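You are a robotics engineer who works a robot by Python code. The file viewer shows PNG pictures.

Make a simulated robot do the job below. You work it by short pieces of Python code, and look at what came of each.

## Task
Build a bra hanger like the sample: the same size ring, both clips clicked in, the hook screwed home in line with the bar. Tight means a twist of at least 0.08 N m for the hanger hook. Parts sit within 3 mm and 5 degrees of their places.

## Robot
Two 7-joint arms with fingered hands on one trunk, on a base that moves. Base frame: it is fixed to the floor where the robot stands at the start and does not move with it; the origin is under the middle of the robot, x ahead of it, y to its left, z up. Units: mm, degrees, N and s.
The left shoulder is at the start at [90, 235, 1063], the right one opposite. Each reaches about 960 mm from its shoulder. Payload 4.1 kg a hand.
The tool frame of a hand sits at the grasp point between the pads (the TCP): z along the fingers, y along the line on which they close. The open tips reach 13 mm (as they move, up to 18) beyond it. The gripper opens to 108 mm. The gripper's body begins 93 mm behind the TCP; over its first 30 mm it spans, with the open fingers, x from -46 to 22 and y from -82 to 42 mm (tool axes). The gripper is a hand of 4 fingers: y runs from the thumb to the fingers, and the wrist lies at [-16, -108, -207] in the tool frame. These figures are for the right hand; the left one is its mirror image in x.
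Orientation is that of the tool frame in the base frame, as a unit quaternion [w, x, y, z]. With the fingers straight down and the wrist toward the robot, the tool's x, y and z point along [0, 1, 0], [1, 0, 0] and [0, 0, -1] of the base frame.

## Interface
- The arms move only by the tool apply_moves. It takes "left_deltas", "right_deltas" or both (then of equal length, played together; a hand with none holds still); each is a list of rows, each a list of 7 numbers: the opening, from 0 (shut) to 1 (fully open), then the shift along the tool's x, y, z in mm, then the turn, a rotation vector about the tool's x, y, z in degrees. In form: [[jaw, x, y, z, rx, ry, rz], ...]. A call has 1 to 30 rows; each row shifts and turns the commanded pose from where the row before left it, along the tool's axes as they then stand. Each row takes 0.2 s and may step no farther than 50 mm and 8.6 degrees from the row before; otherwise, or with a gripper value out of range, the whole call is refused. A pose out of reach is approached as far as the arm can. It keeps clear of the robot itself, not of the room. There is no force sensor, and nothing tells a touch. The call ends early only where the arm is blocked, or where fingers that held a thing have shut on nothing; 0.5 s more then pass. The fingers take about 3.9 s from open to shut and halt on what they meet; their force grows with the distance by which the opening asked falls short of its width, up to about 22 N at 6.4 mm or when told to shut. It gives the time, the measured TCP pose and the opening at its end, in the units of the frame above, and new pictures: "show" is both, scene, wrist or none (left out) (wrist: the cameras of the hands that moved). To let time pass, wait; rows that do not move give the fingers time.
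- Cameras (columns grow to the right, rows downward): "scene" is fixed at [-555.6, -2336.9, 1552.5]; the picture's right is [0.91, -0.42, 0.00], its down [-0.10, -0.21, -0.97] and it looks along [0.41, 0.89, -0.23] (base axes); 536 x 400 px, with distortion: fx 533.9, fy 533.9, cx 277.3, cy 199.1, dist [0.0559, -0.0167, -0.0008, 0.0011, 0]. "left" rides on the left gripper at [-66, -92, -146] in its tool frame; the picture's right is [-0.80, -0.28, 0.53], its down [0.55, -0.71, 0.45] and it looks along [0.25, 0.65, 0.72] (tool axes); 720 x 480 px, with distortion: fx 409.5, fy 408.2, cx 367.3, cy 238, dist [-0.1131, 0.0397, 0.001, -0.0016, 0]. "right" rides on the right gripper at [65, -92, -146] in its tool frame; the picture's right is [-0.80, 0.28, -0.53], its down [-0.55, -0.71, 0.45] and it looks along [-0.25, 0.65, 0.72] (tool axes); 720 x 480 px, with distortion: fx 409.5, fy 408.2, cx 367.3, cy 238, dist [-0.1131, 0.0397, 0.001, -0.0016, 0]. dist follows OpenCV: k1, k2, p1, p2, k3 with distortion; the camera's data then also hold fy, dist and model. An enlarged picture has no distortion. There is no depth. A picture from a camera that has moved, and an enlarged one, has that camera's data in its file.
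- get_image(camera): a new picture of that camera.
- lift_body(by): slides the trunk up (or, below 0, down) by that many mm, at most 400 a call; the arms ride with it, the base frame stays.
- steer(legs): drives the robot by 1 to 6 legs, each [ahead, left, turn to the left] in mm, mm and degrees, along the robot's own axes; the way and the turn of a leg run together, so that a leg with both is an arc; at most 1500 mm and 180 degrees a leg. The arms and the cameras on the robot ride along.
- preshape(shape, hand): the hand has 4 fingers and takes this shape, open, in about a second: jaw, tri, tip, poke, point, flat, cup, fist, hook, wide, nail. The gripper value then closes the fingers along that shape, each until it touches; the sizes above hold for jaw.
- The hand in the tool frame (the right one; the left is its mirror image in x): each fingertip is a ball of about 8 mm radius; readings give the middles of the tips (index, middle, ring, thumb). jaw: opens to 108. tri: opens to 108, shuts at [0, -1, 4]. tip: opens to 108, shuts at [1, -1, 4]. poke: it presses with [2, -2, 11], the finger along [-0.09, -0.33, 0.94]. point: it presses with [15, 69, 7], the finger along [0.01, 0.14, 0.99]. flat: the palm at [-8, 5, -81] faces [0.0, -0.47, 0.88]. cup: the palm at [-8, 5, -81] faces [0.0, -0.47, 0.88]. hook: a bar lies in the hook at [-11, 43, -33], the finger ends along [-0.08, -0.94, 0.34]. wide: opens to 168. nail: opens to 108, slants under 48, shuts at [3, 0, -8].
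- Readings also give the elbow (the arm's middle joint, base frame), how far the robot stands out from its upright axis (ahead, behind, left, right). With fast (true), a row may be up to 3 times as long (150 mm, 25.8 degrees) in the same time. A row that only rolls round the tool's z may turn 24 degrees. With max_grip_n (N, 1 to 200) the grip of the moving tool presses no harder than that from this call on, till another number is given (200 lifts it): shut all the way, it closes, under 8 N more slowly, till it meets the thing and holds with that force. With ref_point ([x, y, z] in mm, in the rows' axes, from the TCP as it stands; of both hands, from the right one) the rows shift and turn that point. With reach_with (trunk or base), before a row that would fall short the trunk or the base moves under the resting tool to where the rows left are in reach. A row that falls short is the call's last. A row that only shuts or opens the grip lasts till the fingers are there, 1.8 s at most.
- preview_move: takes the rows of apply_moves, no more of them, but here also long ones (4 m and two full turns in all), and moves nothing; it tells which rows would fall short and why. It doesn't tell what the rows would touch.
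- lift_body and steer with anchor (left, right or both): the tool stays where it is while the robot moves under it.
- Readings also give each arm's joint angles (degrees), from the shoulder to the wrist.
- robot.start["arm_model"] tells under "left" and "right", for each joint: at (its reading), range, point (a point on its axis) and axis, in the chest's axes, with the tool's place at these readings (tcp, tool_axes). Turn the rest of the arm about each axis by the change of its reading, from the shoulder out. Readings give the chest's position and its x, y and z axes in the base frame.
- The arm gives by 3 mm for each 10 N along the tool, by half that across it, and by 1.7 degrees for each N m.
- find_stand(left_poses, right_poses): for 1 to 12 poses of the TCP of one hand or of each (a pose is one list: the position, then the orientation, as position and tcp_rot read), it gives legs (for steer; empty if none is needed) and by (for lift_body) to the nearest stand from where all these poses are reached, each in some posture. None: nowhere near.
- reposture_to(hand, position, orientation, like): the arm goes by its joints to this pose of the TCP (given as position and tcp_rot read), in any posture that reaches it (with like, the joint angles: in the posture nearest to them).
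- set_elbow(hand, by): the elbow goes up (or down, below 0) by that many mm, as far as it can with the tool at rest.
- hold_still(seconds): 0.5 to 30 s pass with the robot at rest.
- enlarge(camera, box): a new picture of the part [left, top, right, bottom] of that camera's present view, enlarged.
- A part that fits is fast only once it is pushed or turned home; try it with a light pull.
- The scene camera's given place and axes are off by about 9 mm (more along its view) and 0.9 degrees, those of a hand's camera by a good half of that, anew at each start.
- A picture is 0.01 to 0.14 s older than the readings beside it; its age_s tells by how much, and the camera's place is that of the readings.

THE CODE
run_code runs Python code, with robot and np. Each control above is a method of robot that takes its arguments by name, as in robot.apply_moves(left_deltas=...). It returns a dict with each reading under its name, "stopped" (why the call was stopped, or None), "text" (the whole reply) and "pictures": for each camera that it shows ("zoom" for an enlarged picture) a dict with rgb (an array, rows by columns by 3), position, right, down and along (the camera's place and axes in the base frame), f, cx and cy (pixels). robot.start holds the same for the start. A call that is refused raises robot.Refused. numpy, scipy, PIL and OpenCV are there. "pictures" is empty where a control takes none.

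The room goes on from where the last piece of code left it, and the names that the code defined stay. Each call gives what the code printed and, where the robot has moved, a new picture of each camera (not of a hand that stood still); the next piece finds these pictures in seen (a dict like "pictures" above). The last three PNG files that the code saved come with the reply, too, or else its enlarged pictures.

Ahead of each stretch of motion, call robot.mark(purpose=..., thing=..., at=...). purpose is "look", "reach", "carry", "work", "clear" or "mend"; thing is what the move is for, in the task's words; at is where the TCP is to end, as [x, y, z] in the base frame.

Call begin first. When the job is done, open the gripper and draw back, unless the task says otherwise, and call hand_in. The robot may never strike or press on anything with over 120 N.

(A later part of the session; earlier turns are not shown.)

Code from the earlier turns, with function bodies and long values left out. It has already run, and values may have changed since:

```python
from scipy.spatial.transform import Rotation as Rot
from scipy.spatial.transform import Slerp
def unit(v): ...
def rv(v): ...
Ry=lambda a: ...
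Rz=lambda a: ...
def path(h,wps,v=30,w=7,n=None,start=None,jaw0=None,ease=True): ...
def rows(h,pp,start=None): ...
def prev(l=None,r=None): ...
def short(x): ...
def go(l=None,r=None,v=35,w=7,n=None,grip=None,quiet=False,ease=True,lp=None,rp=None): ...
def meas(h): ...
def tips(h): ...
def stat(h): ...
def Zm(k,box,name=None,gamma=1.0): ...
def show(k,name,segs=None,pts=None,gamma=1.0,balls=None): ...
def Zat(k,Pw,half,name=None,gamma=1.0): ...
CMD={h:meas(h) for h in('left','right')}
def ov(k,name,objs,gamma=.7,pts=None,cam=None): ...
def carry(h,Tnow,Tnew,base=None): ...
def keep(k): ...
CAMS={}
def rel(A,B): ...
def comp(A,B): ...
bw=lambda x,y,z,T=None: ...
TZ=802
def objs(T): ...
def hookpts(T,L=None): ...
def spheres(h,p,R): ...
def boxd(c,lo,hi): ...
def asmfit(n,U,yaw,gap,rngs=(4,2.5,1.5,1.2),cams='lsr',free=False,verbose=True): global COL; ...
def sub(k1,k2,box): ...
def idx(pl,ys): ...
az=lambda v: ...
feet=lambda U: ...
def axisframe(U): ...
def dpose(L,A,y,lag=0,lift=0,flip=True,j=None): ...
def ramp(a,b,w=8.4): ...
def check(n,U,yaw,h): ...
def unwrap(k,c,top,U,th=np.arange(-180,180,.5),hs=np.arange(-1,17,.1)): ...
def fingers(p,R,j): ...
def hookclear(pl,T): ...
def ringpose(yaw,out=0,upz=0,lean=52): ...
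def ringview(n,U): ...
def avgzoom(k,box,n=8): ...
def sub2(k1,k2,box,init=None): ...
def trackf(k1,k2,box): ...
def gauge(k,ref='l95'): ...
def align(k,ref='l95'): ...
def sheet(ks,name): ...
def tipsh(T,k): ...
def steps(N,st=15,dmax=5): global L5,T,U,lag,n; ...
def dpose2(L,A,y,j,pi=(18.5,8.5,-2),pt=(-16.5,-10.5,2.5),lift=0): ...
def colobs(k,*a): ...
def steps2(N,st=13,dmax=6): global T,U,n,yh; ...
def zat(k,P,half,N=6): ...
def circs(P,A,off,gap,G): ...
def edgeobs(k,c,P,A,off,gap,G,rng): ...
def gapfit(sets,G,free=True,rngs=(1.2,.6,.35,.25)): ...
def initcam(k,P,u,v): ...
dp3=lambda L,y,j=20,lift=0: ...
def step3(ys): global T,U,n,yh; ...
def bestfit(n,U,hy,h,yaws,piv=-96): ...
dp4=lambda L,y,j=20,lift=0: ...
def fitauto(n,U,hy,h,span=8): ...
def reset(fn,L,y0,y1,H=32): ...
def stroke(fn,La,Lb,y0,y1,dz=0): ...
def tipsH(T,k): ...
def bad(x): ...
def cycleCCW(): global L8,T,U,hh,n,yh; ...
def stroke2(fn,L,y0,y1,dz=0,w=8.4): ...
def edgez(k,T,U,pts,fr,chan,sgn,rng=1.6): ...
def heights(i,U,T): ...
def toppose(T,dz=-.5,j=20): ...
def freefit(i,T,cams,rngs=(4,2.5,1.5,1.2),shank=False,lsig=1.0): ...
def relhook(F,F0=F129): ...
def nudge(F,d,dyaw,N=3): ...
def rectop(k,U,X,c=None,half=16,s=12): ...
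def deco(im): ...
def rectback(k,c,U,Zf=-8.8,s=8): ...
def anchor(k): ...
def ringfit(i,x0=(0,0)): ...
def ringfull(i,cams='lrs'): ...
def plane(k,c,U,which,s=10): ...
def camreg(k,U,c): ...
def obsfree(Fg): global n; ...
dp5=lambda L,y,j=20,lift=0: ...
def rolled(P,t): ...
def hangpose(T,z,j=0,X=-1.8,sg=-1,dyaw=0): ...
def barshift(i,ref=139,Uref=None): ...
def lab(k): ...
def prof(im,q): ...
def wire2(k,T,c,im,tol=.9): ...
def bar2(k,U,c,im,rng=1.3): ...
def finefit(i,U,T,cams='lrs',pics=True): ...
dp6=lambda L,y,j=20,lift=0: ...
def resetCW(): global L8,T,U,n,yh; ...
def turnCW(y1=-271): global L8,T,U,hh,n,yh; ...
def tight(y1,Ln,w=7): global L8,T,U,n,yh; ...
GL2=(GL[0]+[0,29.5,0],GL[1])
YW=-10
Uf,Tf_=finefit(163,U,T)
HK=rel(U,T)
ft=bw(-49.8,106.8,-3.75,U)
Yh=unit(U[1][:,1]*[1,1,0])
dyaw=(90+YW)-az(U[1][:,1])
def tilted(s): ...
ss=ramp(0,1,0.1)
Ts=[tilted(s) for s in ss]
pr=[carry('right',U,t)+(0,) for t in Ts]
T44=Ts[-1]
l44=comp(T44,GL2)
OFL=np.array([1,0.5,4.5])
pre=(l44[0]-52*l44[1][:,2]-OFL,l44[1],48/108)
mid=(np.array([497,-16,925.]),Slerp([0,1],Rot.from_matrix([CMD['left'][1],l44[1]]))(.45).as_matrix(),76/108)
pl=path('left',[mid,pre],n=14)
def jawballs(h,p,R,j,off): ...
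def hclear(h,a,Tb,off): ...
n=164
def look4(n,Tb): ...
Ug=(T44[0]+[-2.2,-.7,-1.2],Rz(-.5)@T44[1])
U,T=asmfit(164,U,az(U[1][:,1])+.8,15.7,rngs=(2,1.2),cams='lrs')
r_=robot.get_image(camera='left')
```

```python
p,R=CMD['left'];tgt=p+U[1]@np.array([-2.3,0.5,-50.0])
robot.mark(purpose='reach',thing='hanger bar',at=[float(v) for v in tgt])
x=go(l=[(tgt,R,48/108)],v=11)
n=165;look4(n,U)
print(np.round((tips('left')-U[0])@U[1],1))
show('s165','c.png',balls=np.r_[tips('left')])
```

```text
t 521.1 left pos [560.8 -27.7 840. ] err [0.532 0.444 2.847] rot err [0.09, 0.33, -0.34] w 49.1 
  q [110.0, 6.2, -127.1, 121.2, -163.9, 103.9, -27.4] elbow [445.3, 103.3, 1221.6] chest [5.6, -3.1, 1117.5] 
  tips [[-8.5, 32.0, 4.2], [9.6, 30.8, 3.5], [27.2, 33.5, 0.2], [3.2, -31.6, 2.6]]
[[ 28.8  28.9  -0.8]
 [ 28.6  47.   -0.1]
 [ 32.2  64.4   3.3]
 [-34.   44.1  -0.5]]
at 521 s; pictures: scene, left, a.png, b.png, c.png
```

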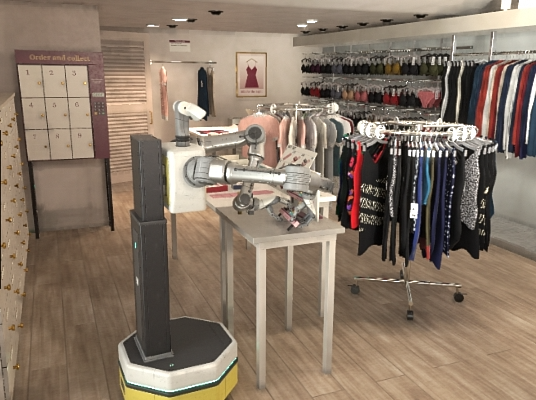

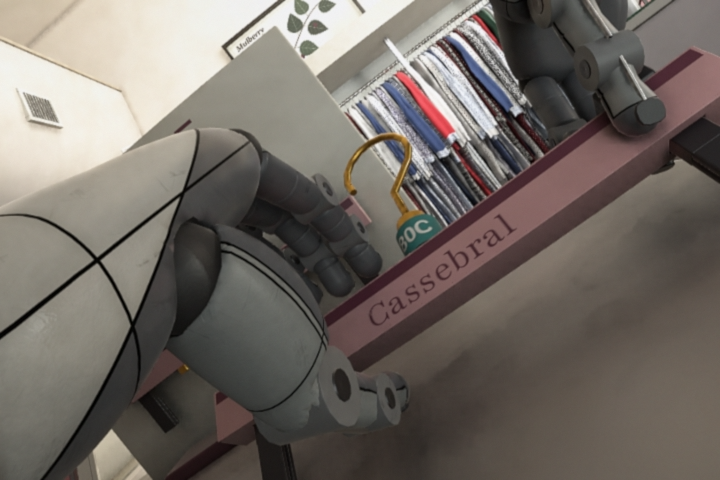

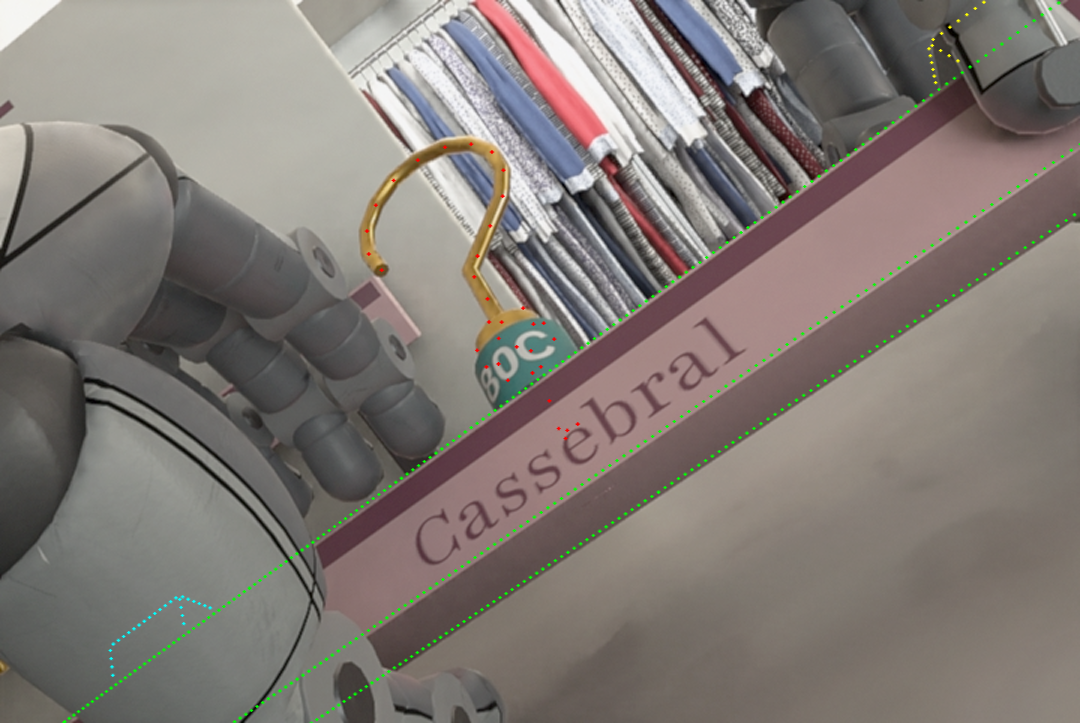

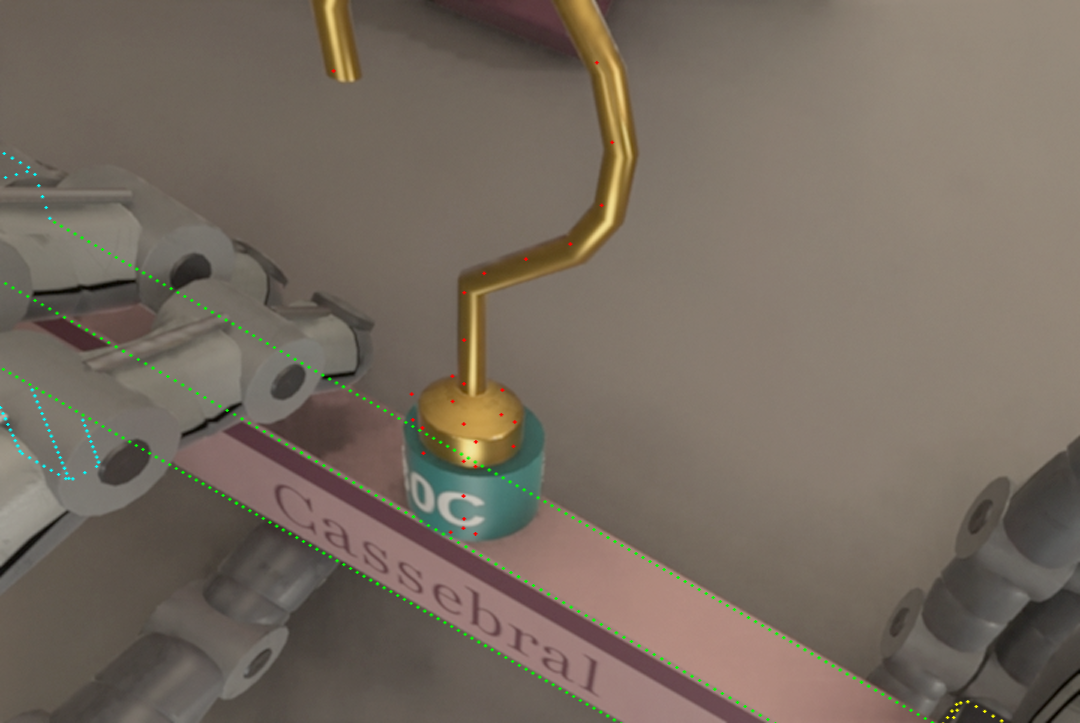

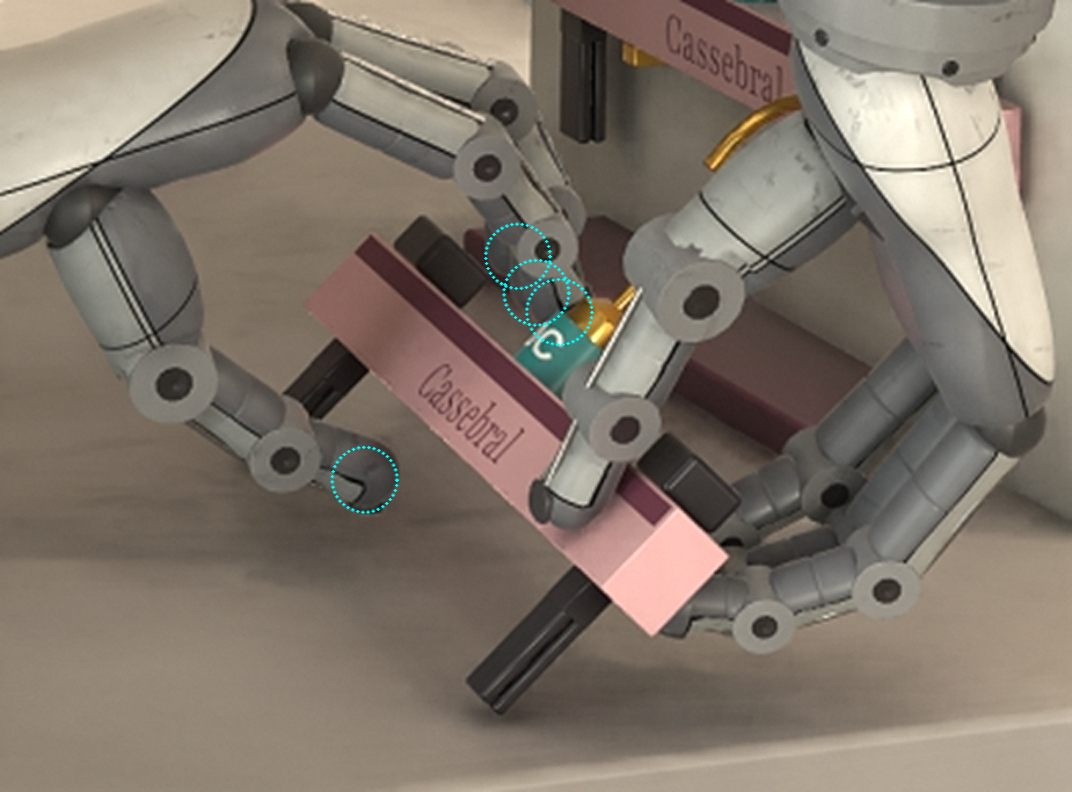

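```python
p,R=CMD['left'];d=U[1]@np.array([4.6,0,-.5])
pl=[(p+.5*d,R,42/108),(p+d,R,36/108),(p+d,R,0.0)]
x=go(lp=pl);stat('right')
n=166;look4(n,U)
print(np.round((tips('left')-U[0])@U[1],1))
```

```text
t 523.8 left pos [565.9 -28.7 844.8] err [2.049 0.061 4.785] rot err [0.09, 0.33, -0.34] w 17.4 
  q [110.5, 6.7, -127.0, 120.9, -163.8, 102.9, -27.6] elbow [442.0, 105.7, 1224.9] chest [5.5, -3.0, 1117.7] 
  tips [[-10.3, 11.3, 3.8], [10.1, 11.6, 3.5], [26.1, 12.0, 1.2], [1.6, -25.0, 2.6]]
t 523.8 right pos [ 541.5 -160.6  840.6] err [-2.866 -0.972  3.078] rot err [0.02, 0.17, 0.18] w 13.0 
  q [72.7, 62.4, -80.7, 92.9, -77.3, 65.3, -124.5] elbow [371.3, -497.5, 1125.7] chest [5.5, -3.0, 1117.7] 
  tips [[7.2, 13.2, 4.0], [-8.7, 12.4, 4.0], [-27.5, 10.4, -1.3], [-0.7, -16.1, 3.0]]
[[ 15.1  28.1  -1.1]
 [ 16.6  48.5  -0.7]
 [ 17.8  64.4   1.6]
 [-20.5  42.   -0.6]]
at 524 s; pictures: scene, left, a.png, b.png, c.png
```

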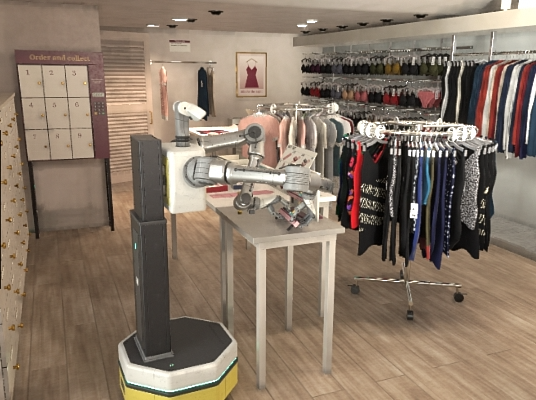

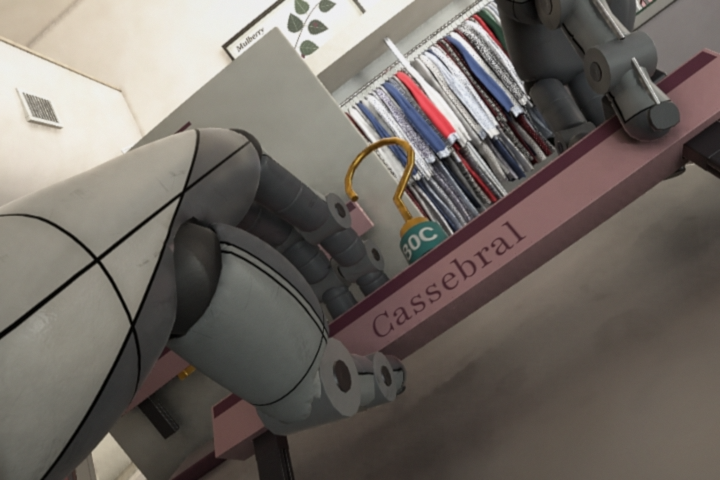

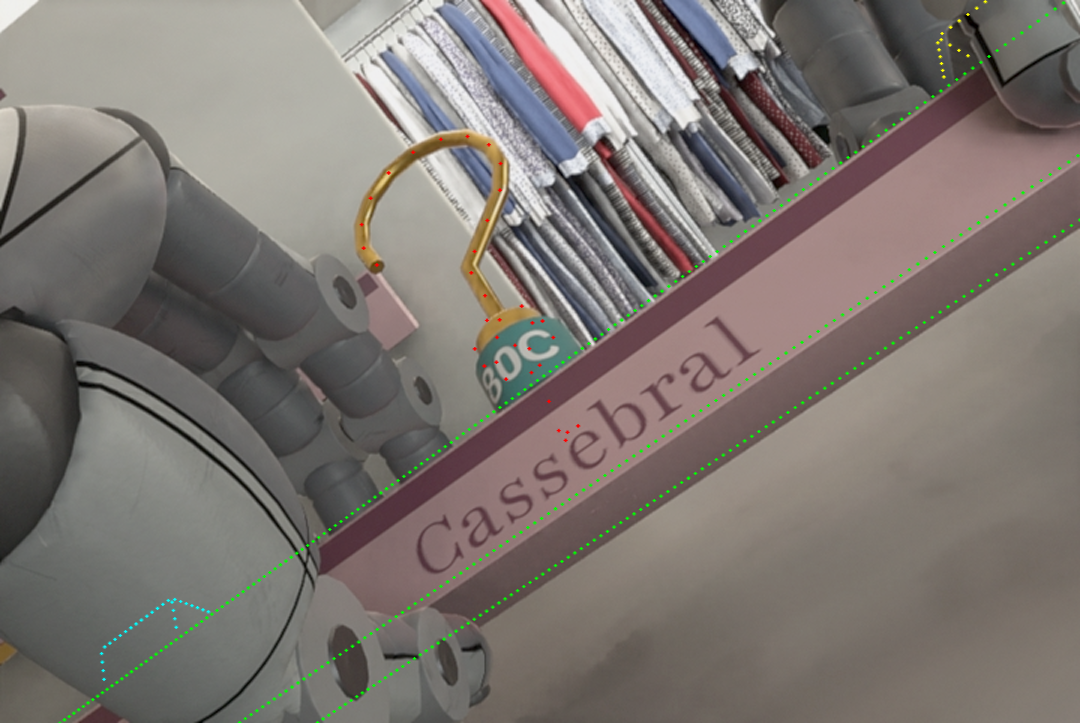

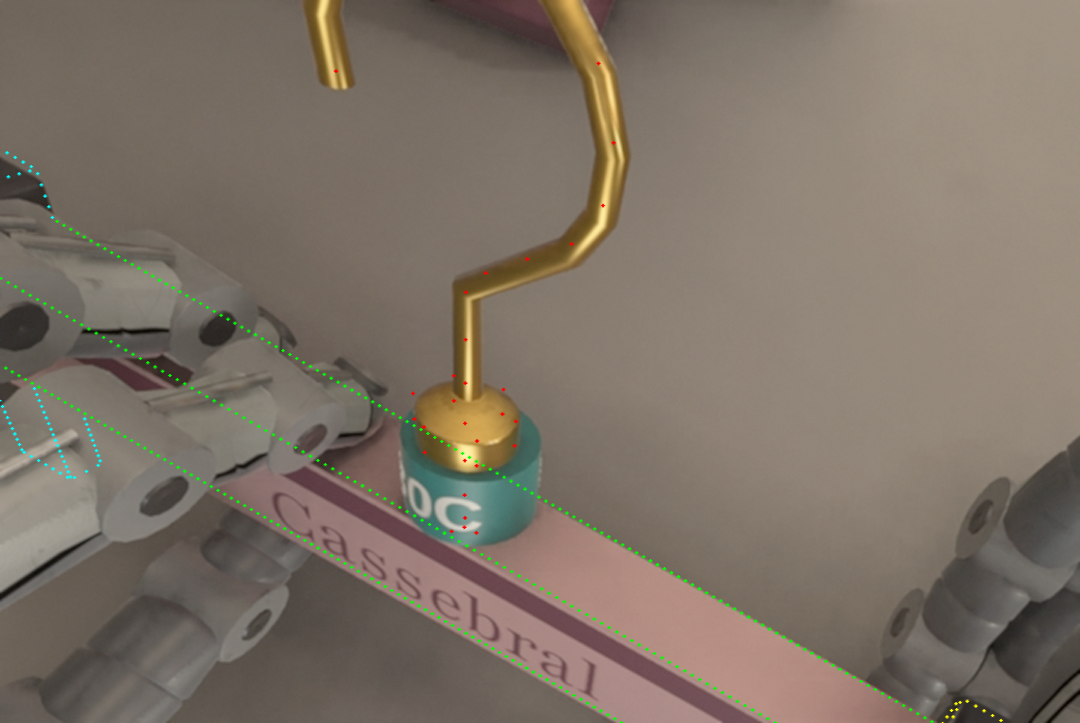

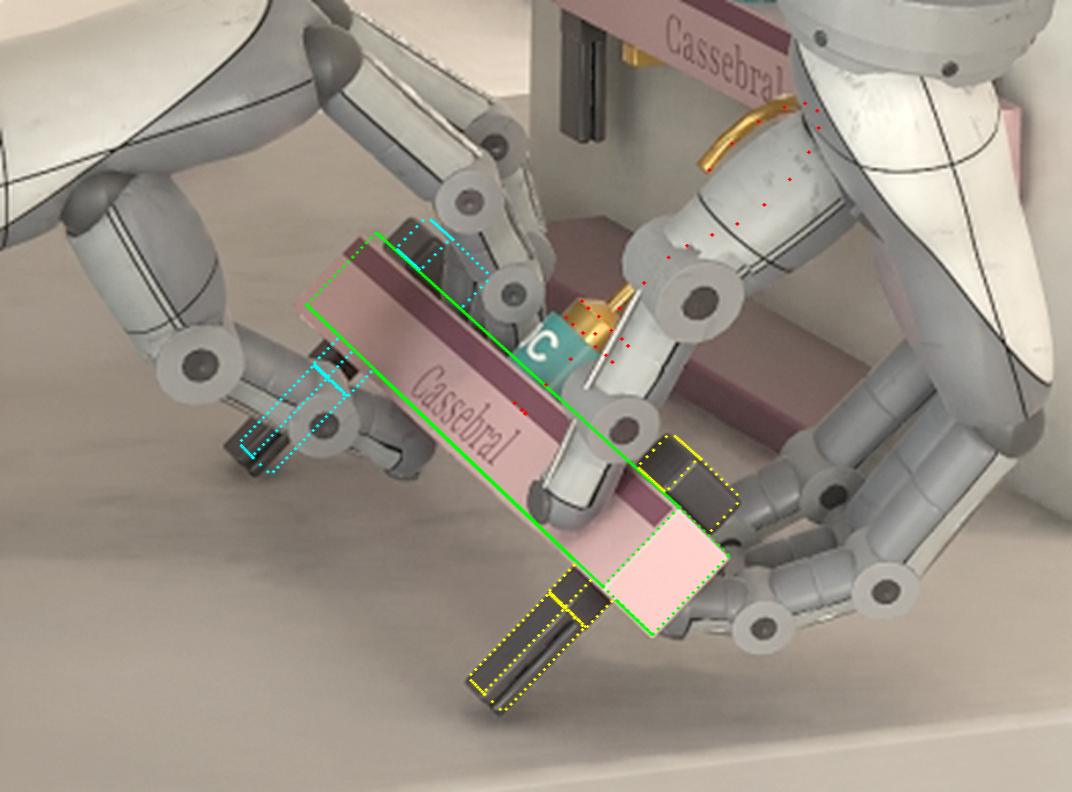

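```python
p,R=CMD['right'];w1=p-55*R[:,2]
robot.mark(purpose='clear',thing='hanger bar',at=[float(v) for v in w1])
pr=[(p,R,36/108)]+path('right',[(w1,R,42/108)],v=12,start=(p,R),jaw0=36/108)
x=go(rp=pr);stat('left')
n=167;look4(n,U)
print(robot.start['right_position'],robot.start['right_tcp_rot'],robot.start['left_position'],robot.start['left_tcp_rot'])
```

```text
t 526.8 right pos [ 576.7 -182.2  880.1] err [-0.403 -2.562  3.172] rot err [-0.04, 0.25, 0.22] w 41.8 
  q [75.3, 62.8, -78.6, 86.4, -73.4, 70.7, -130.3] elbow [375.1, -493.4, 1142.1] chest [5.7, -3.1, 1117.7] 
  tips [[8.9, 28.2, 3.9], [-10.1, 28.1, 4.3], [-28.2, 29.0, 0.0], [-2.1, -29.6, 2.6]]
t 526.8 left pos [565.9 -28.8 844.6] err [ 2.049 -0.039  4.585] rot err [0.09, 0.33, -0.34] w 17.0 
  q [110.5, 6.7, -127.0, 120.9, -163.8, 102.9, -27.6] elbow [442.0, 105.7, 1224.9] chest [5.7, -3.1, 1117.7] 
  tips [[-10.3, 11.3, 3.8], [8.9, 11.7, 4.2], [27.5, 10.9, -0.2], [1.6, -25.0, 2.6]]
[515.4, -224.9, 1110.6] [-0.001, 0.707, 0.707, -0.001] [628.5, 243.7, 1063.3] [-0.001, 0.707, 0.707, 0.0]
at 527 s; pictures: scene, right, a.png, b.png, c.png
```

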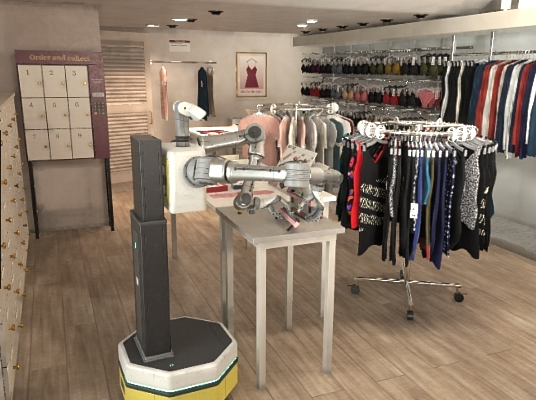

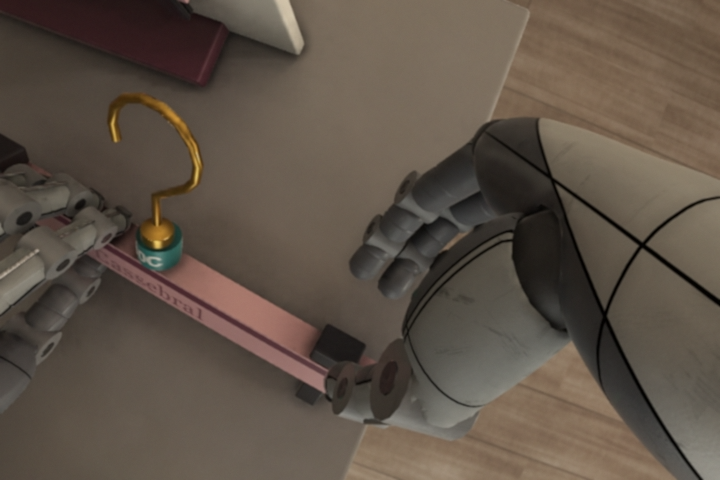

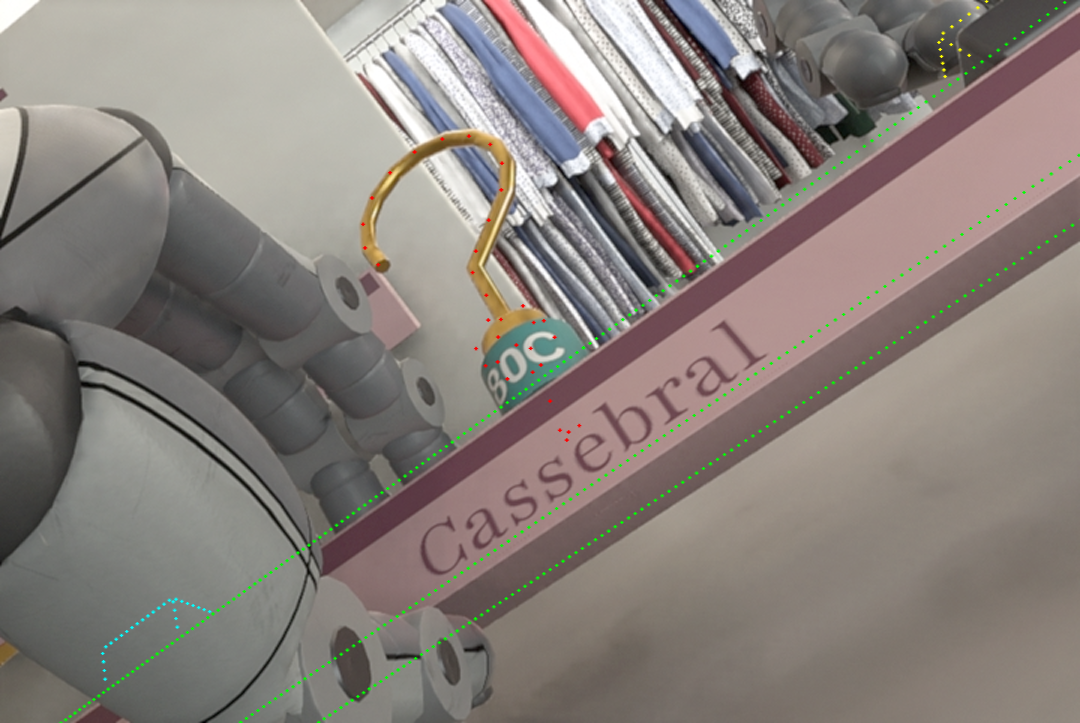

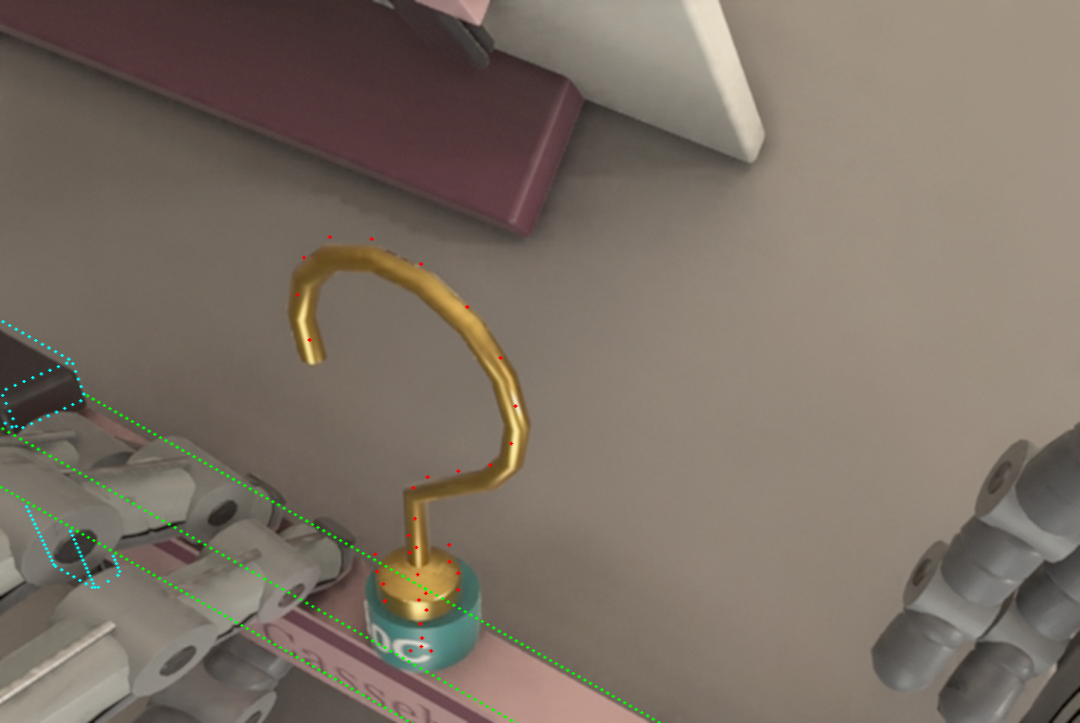

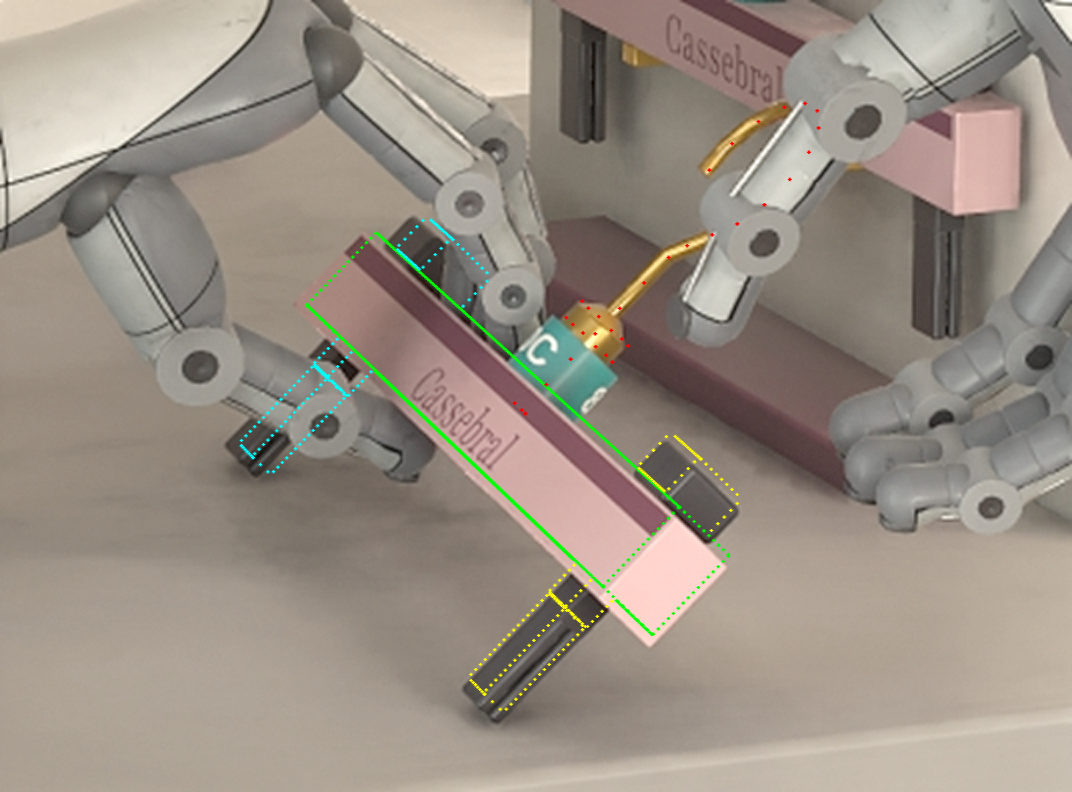

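```python
Ug=(U[0]+[-1.5,-.7,-.8],Rz(.6)@U[1])
U,T=asmfit(167,Ug,az(Ug[1][:,1])+.8,15.7,rngs=(3,2,1.2),cams='ls')
print(feet(U),np.degrees(np.arcsin(U[1][2,0])),rel(U,meas('left')))
ov('l167','a.png',objs(U),cam=CAMS['l167']);ov('s167','b.png',objs(U))
Rf=Rz(-12)@Ry(-4.5);zf=TZ-(Rf@[-12.8,0,-8.8])[2];print(zf,(Rf@[12.8,0,-10.8])[2]+zf)
UF=(np.array([545,-38,zf+.3]),Rf)
sl=Slerp([0,1],Rot.from_matrix([U[1],Rf]));m=np.array([-49.8,0,-3.75]);m0=bw(*m,U);m1=bw(*m,UF)
def lay(s):
    R=sl(s).as_matrix();sm=3*s*s-2*s**3
    return m0+(m1-m0)*sm+[0,0,7*np.sin(np.pi*s)]-R@m,R
Ts=[lay(s) for s in ramp(0,1,1/12)]
pl=[carry('left',U,t)+(0,) for t in Ts]
for t,a in zip(Ts,pl): print(np.round(t[0],1),'stem z %.1f'%bw(*m,t)[2],'hook top',np.round(bw(109,0,0,t)),'tcp',np.round(a[0],1))
print('ends',bw(0,133,0,UF),bw(0,-133,0,UF))
Rd=np.array([[0,1,0],[1,0,0],[0,0,-1.]]).T
slr=Slerp([0,1],Rot.from_matrix([CMD['right'][1],Rz(12)@Rd]))
pr=path('right',[(np.array([572,-215,925.]),slr(.3).as_matrix(),65/108),(np.array([490,-265,975.]),slr(1).as_matrix(),1.0)],n=len(pl))
print(np.round(rows('right',pr),1))
print(short(robot.preview_move(left_deltas=rows('left',pl),right_deltas=rows('right',pr))))
print(min(min(np.linalg.norm(c-c2)-r-r2 for _,c,r in spheres('left',*a[:2]) for _,c2,r2 in spheres('right',*b[:2])) for a,b in zip(pl,pr)))
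print([min(v[0] for v in hclear('right',b,t,np.array([0,-2,3.])).values()) for b,t in zip(pr,Ts)])
```

```text
167 bar [555.7 -67.2 839.8] yaw 80.2 up [ 0.71  -0.12   0.694] | hook yaw 81.0 rel 1.2 (sd 0.8) height 16.43 (sd 0.24) loop c [617.5 -77.7 900.1] n 52 12 6 rms 0.35 cam [-0.3  0.5  0.5  0.  -0.1 -0.1]
(array([538.5,  44.1, 804.9]), array([ 502.2, -166.4,  805.5])) 43.93251844717801 (array([ 5.949, 39.533,  1.157]), array([[ 0.057,  0.998,  0.029],
       [ 0.998, -0.057, -0.006],
       [-0.004,  0.03 , -1.   ]]))
811.777148962168 802.0147181831666
[556.6 -67.3 839.7] stem z 803.4 hook top [636. -81. 913.] tcp [564.8 -28.9 840. ]
[557.6 -66.5 839.5] stem z 805.3 hook top [641. -81. 908.] tcp [565.9 -28.1 839.7]
[557.6 -64.6 839.1] stem z 807.0 hook top [645. -80. 903.] tcp [566.1 -26.3 839.3]
[556.9 -61.9 838.3] stem z 808.5 hook top [647. -79. 897.] tcp [565.5 -23.6 838.4]
[555.6 -58.6 837.1] stem z 809.6 hook top [649. -76. 890.] tcp [564.3 -20.3 837.2]
[553.9 -54.9 835.4] stem z 810.3 hook top [650. -73. 883.] tcp [562.7 -16.7 835.4]
[551.9 -51.1 833.1] stem z 810.5 hook top [651. -70. 875.] tcp [560.9 -12.9 833. ]
[549.9 -47.4 830.3] stem z 810.3 hook top [651. -67. 866.] tcp [559.   -9.2 830.1]
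[548.  -44.  826.9] stem z 809.6 hook top [651. -65. 857.] tcp [557.2  -5.8 826.6]
[546.4 -41.1 823.1] stem z 808.5 hook top [651. -62. 847.] tcp [555.7  -3.  822.7]
[545.4 -39.1 818.9] stem z 807.0 hook top [651. -61. 837.] tcp [554.7  -0.9 818.4]
[544.9 -38.  814.4] stem z 805.3 hook top [651. -60. 826.] tcp [554.4   0.1 813.8]
[545.  -38.  812.1] stem z 804.4 hook top [651. -61. 821.] tcp [554.5   0.1 811.4]
ends [572.652  92.094 812.077] [ 517.348 -168.094  812.077]
[[  0.4  -2.6  -4.2  -6.3  -1.3  -0.9  -0.7]
 [  0.5  -5.3  -8.3 -12.1  -2.7  -1.7  -1.5]
 [  0.5  -5.4  -7.8 -11.2  -2.7  -1.7  -1.5]
 [  0.6  -5.5  -7.1 -10.   -2.7  -1.7  -1.5]
 [  0.6  -5.5  -6.3  -8.4  -2.9  -1.9  -1.6]
 [  0.7  -5.7  -7.6  -7.   -3.4  -2.1  -1.9]
 [  0.7  -5.7  -9.5  -5.9  -3.4  -2.1  -1.9]
 [  0.8  -5.4 -11.2  -5.   -3.4  -2.1  -1.9]
 [  0.8  -5.  -12.8  -4.2  -3.4  -2.1  -1.9]
 [  0.9  -4.4 -14.2  -3.7  -3.4  -2.1  -1.9]
 [  0.9  -3.6 -15.5  -3.2  -3.4  -2.1  -1.9]
 [  1.   -2.7 -16.5  -2.9  -3.4  -2.1  -1.9]
 [  1.   -0.9  -8.5  -1.4  -1.7  -1.1  -0.9]]
every row is in reach
131.75154798864565
[32, 42, 54, 66, 78, 90, 103, 116, 127, 138, 148, 158, 163]
at 527 s; pictures: scene, c.png, a.png, b.png
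```

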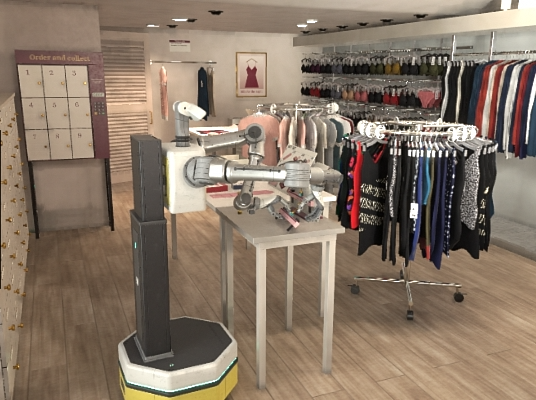

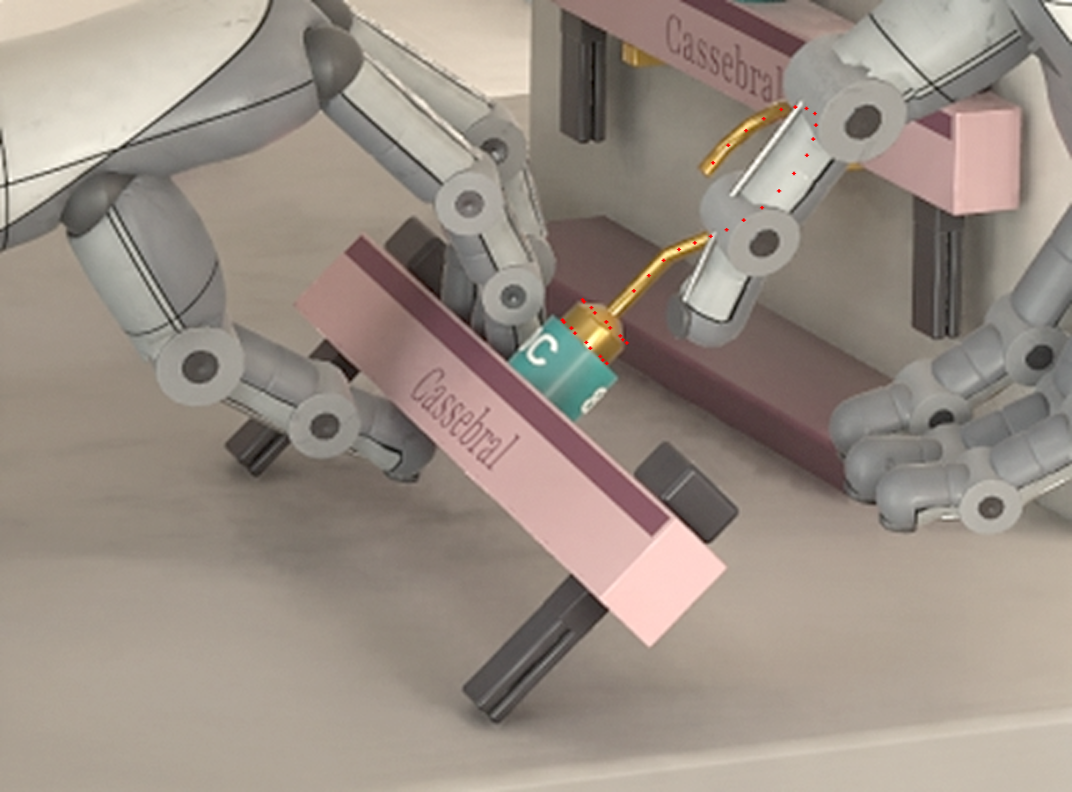

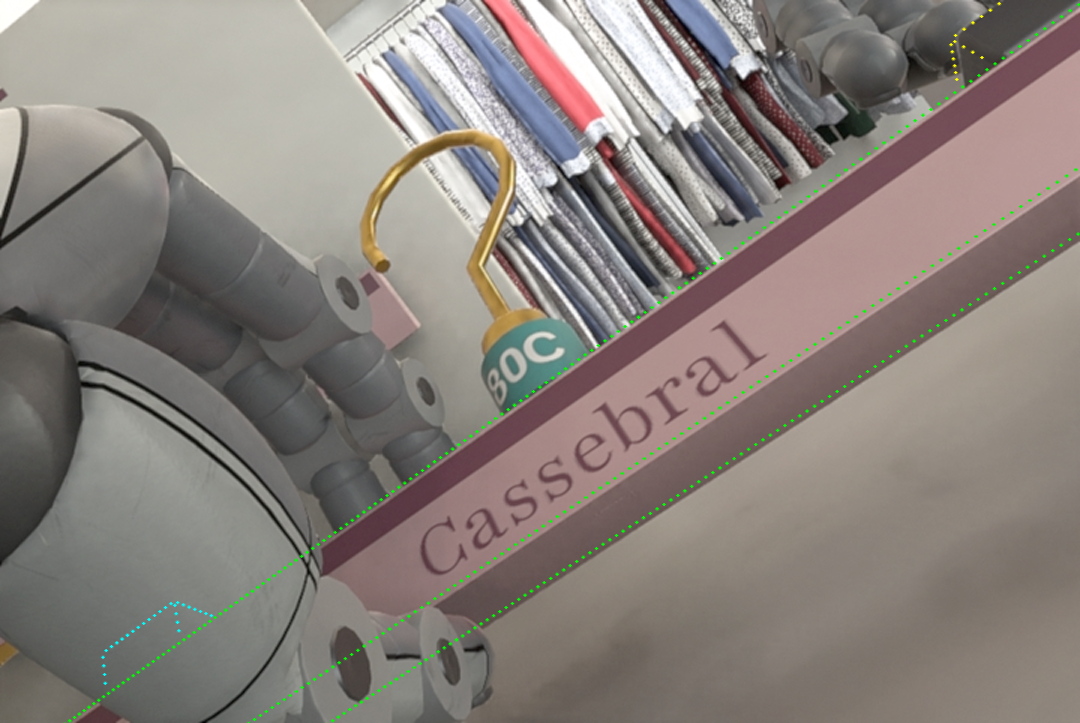

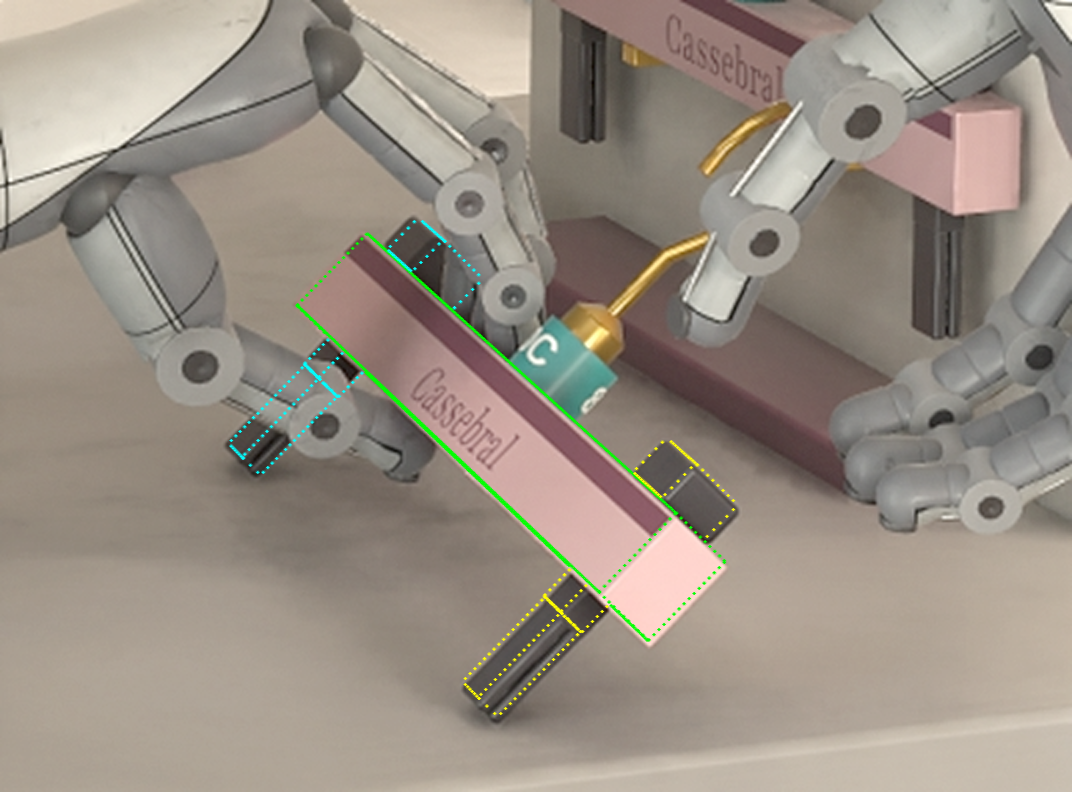

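```python
robot.mark(purpose='carry',thing='bra hanger',at=[float(v) for v in pl[-1][0]])
x=go(lp=pl,rp=pr)
def look5(n,Tb):
    n=str(n);Th=comp(Tb,HK);Zat('l'+n,bw(25,0,0,Tb),230);Zat('r'+n,bw(25,0,0,Tb),200);Zat('s'+n,bw(25,0,0,Tb),26);keep('lf');keep('rf')
    for c,f in zip('lrs',('a.png','b.png','c.png')): ov(c+n,f,objs(Tb),pts=hookpts(Th)[::4])
n=168;look5(n,UF)
```

```text
t 529.9 left pos [553.7   0.6 815.8] err [-0.791  0.504  4.358] rot err [0.06, -0.08, -0.04] w 16.8 
  q [120.3, 21.2, -127.6, 114.4, -140.5, 46.6, -45.3] elbow [427.8, 179.8, 1320.9] chest [4.3, -2.4, 1117.9] 
  tips [[-7.9, 12.5, 4.1], [8.9, 11.7, 4.2], [26.4, 9.9, 0.9], [1.6, -25.0, 2.6]]
t 529.9 right pos [ 489.7 -264.7  978.6] err [-0.3  0.3  3.6] rot err [-0.02, 0.16, 0.5] w 103.9 
  q [82.0, 93.0, -71.9, 129.5, -102.6, 59.3, -129.3] elbow [214.6, -582.1, 1236.8] chest [4.3, -2.4, 1117.9] 
  tips [[9.0, 60.1, 3.7], [-9.0, 61.1, 5.3], [-28.5, 61.3, 1.0], [-7.3, -60.8, 2.0]]
at 530 s; pictures: scene, right, left, a.png, b.png, c.png
```

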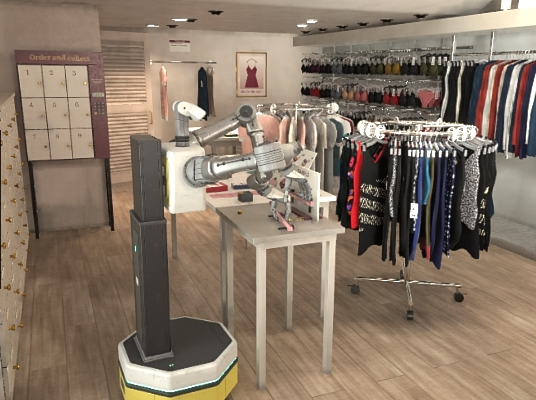

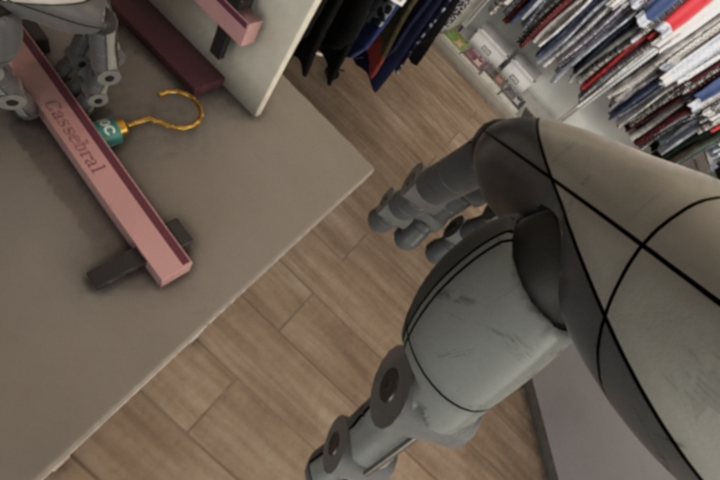

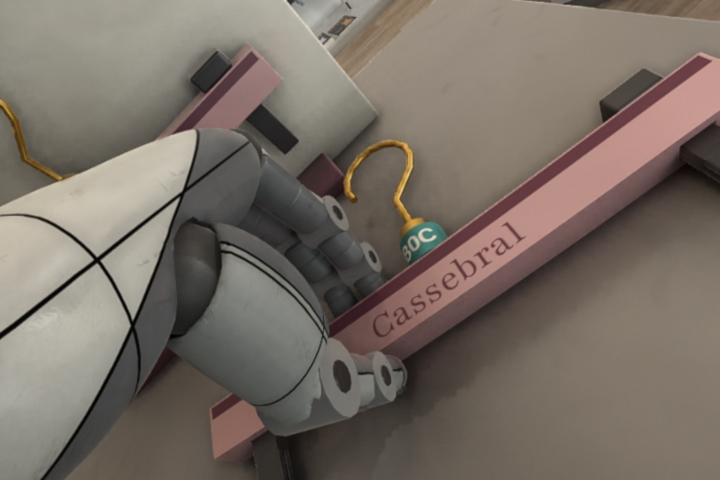

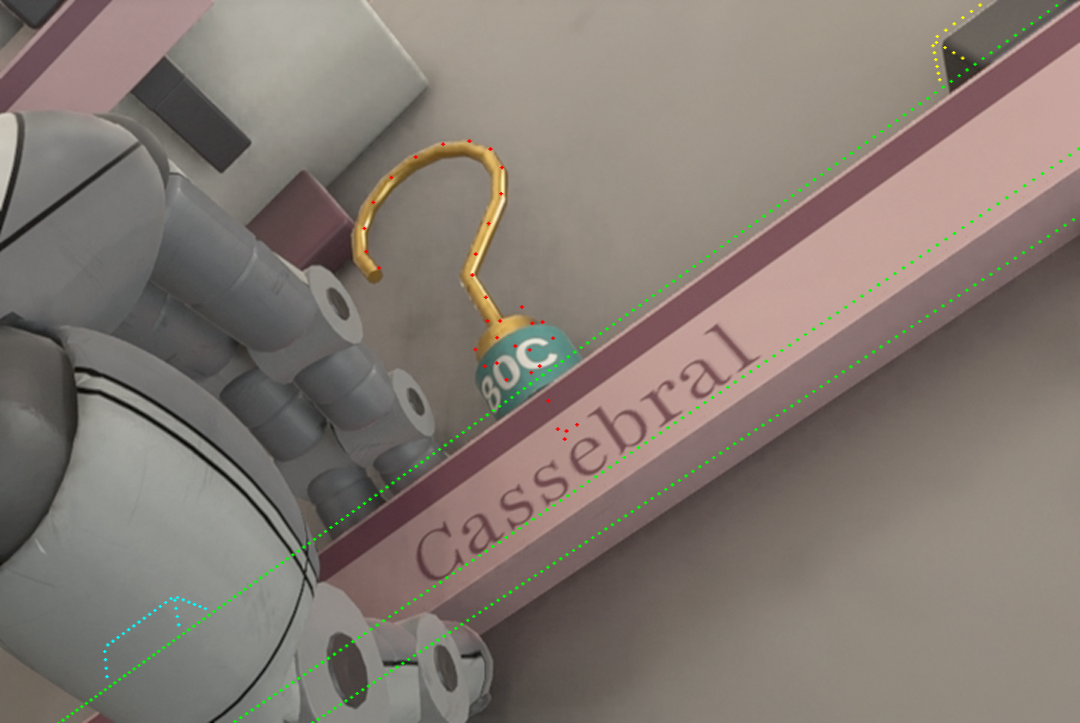

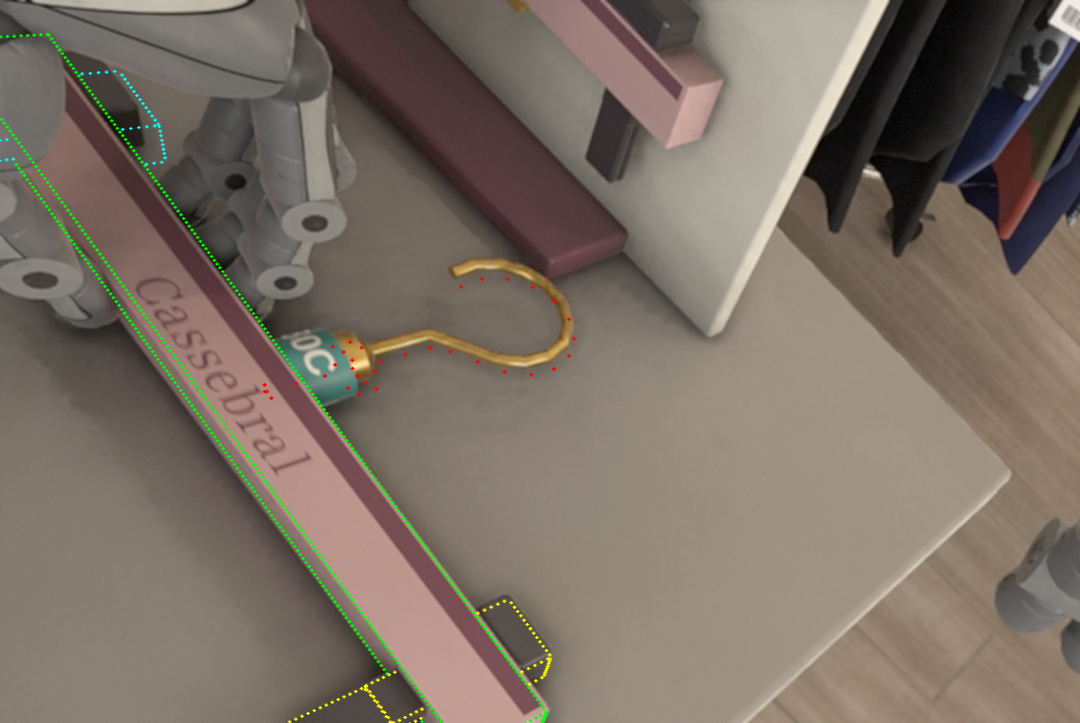

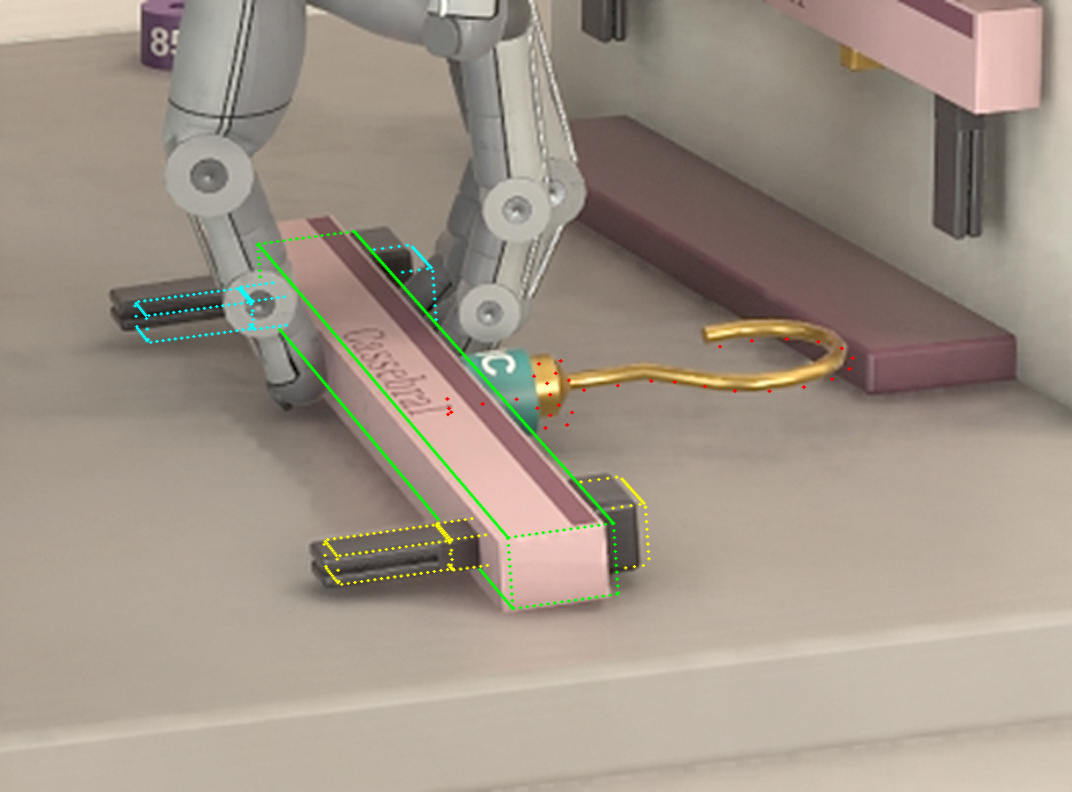

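```python
Ug=(UF[0]+[-3.8,.8,1.5],Rz(.4)@rv(UF[1][:,0]*.8)@UF[1])
U,T=asmfit(168,Ug,az(Ug[1][:,1])+.8,15.7,rngs=(3,2,1.2),cams='lrs')
try:
    U,T=finefit(168,U,T)
except Exception as e: print('finefit',e)
print([np.round(bw(*c,U),1) for c in[(-12.8,133,-8.8),(-12.8,-133,-8.8),(12.8,0,-10.8),(-12.8,40,-8.8)]],tips('left')[:,2])
ov('s168','c.png',objs(U))
```

```text
168 bar [541.8 -36.9 814. ] yaw 79.3 up [ 0.979 -0.186  0.08 ] | hook yaw 79.4 rel 1.0 (sd 0.6) height 15.77 (sd 0.24) loop c [626.4 -53.  820.9] n 109 5 9 rms 0.62 cam [-0.   0.6  1.  -1.4 -0.1 -2.6  0.1 -0.1 -0.1]
168 lrs REL 0.22 (sd 0.48) h 15.57 bar yaw 78.97 up [ 0.978 -0.193  0.083] n {'l168': 17, 'r168': 30, 's168': 22} {'l168': 1, 's168': 8} wire rms 0.05 w 3.73
[array([555.6,  96.3, 808.4]), array([ 504.7, -164.7,  800.2]), array([555.3, -39.1, 804.4]), array([537.8,   5.1, 805.5])] [813.12  813.016 816.179 810.357]
at 530 s; pictures: a.png, b.png, c.png
```

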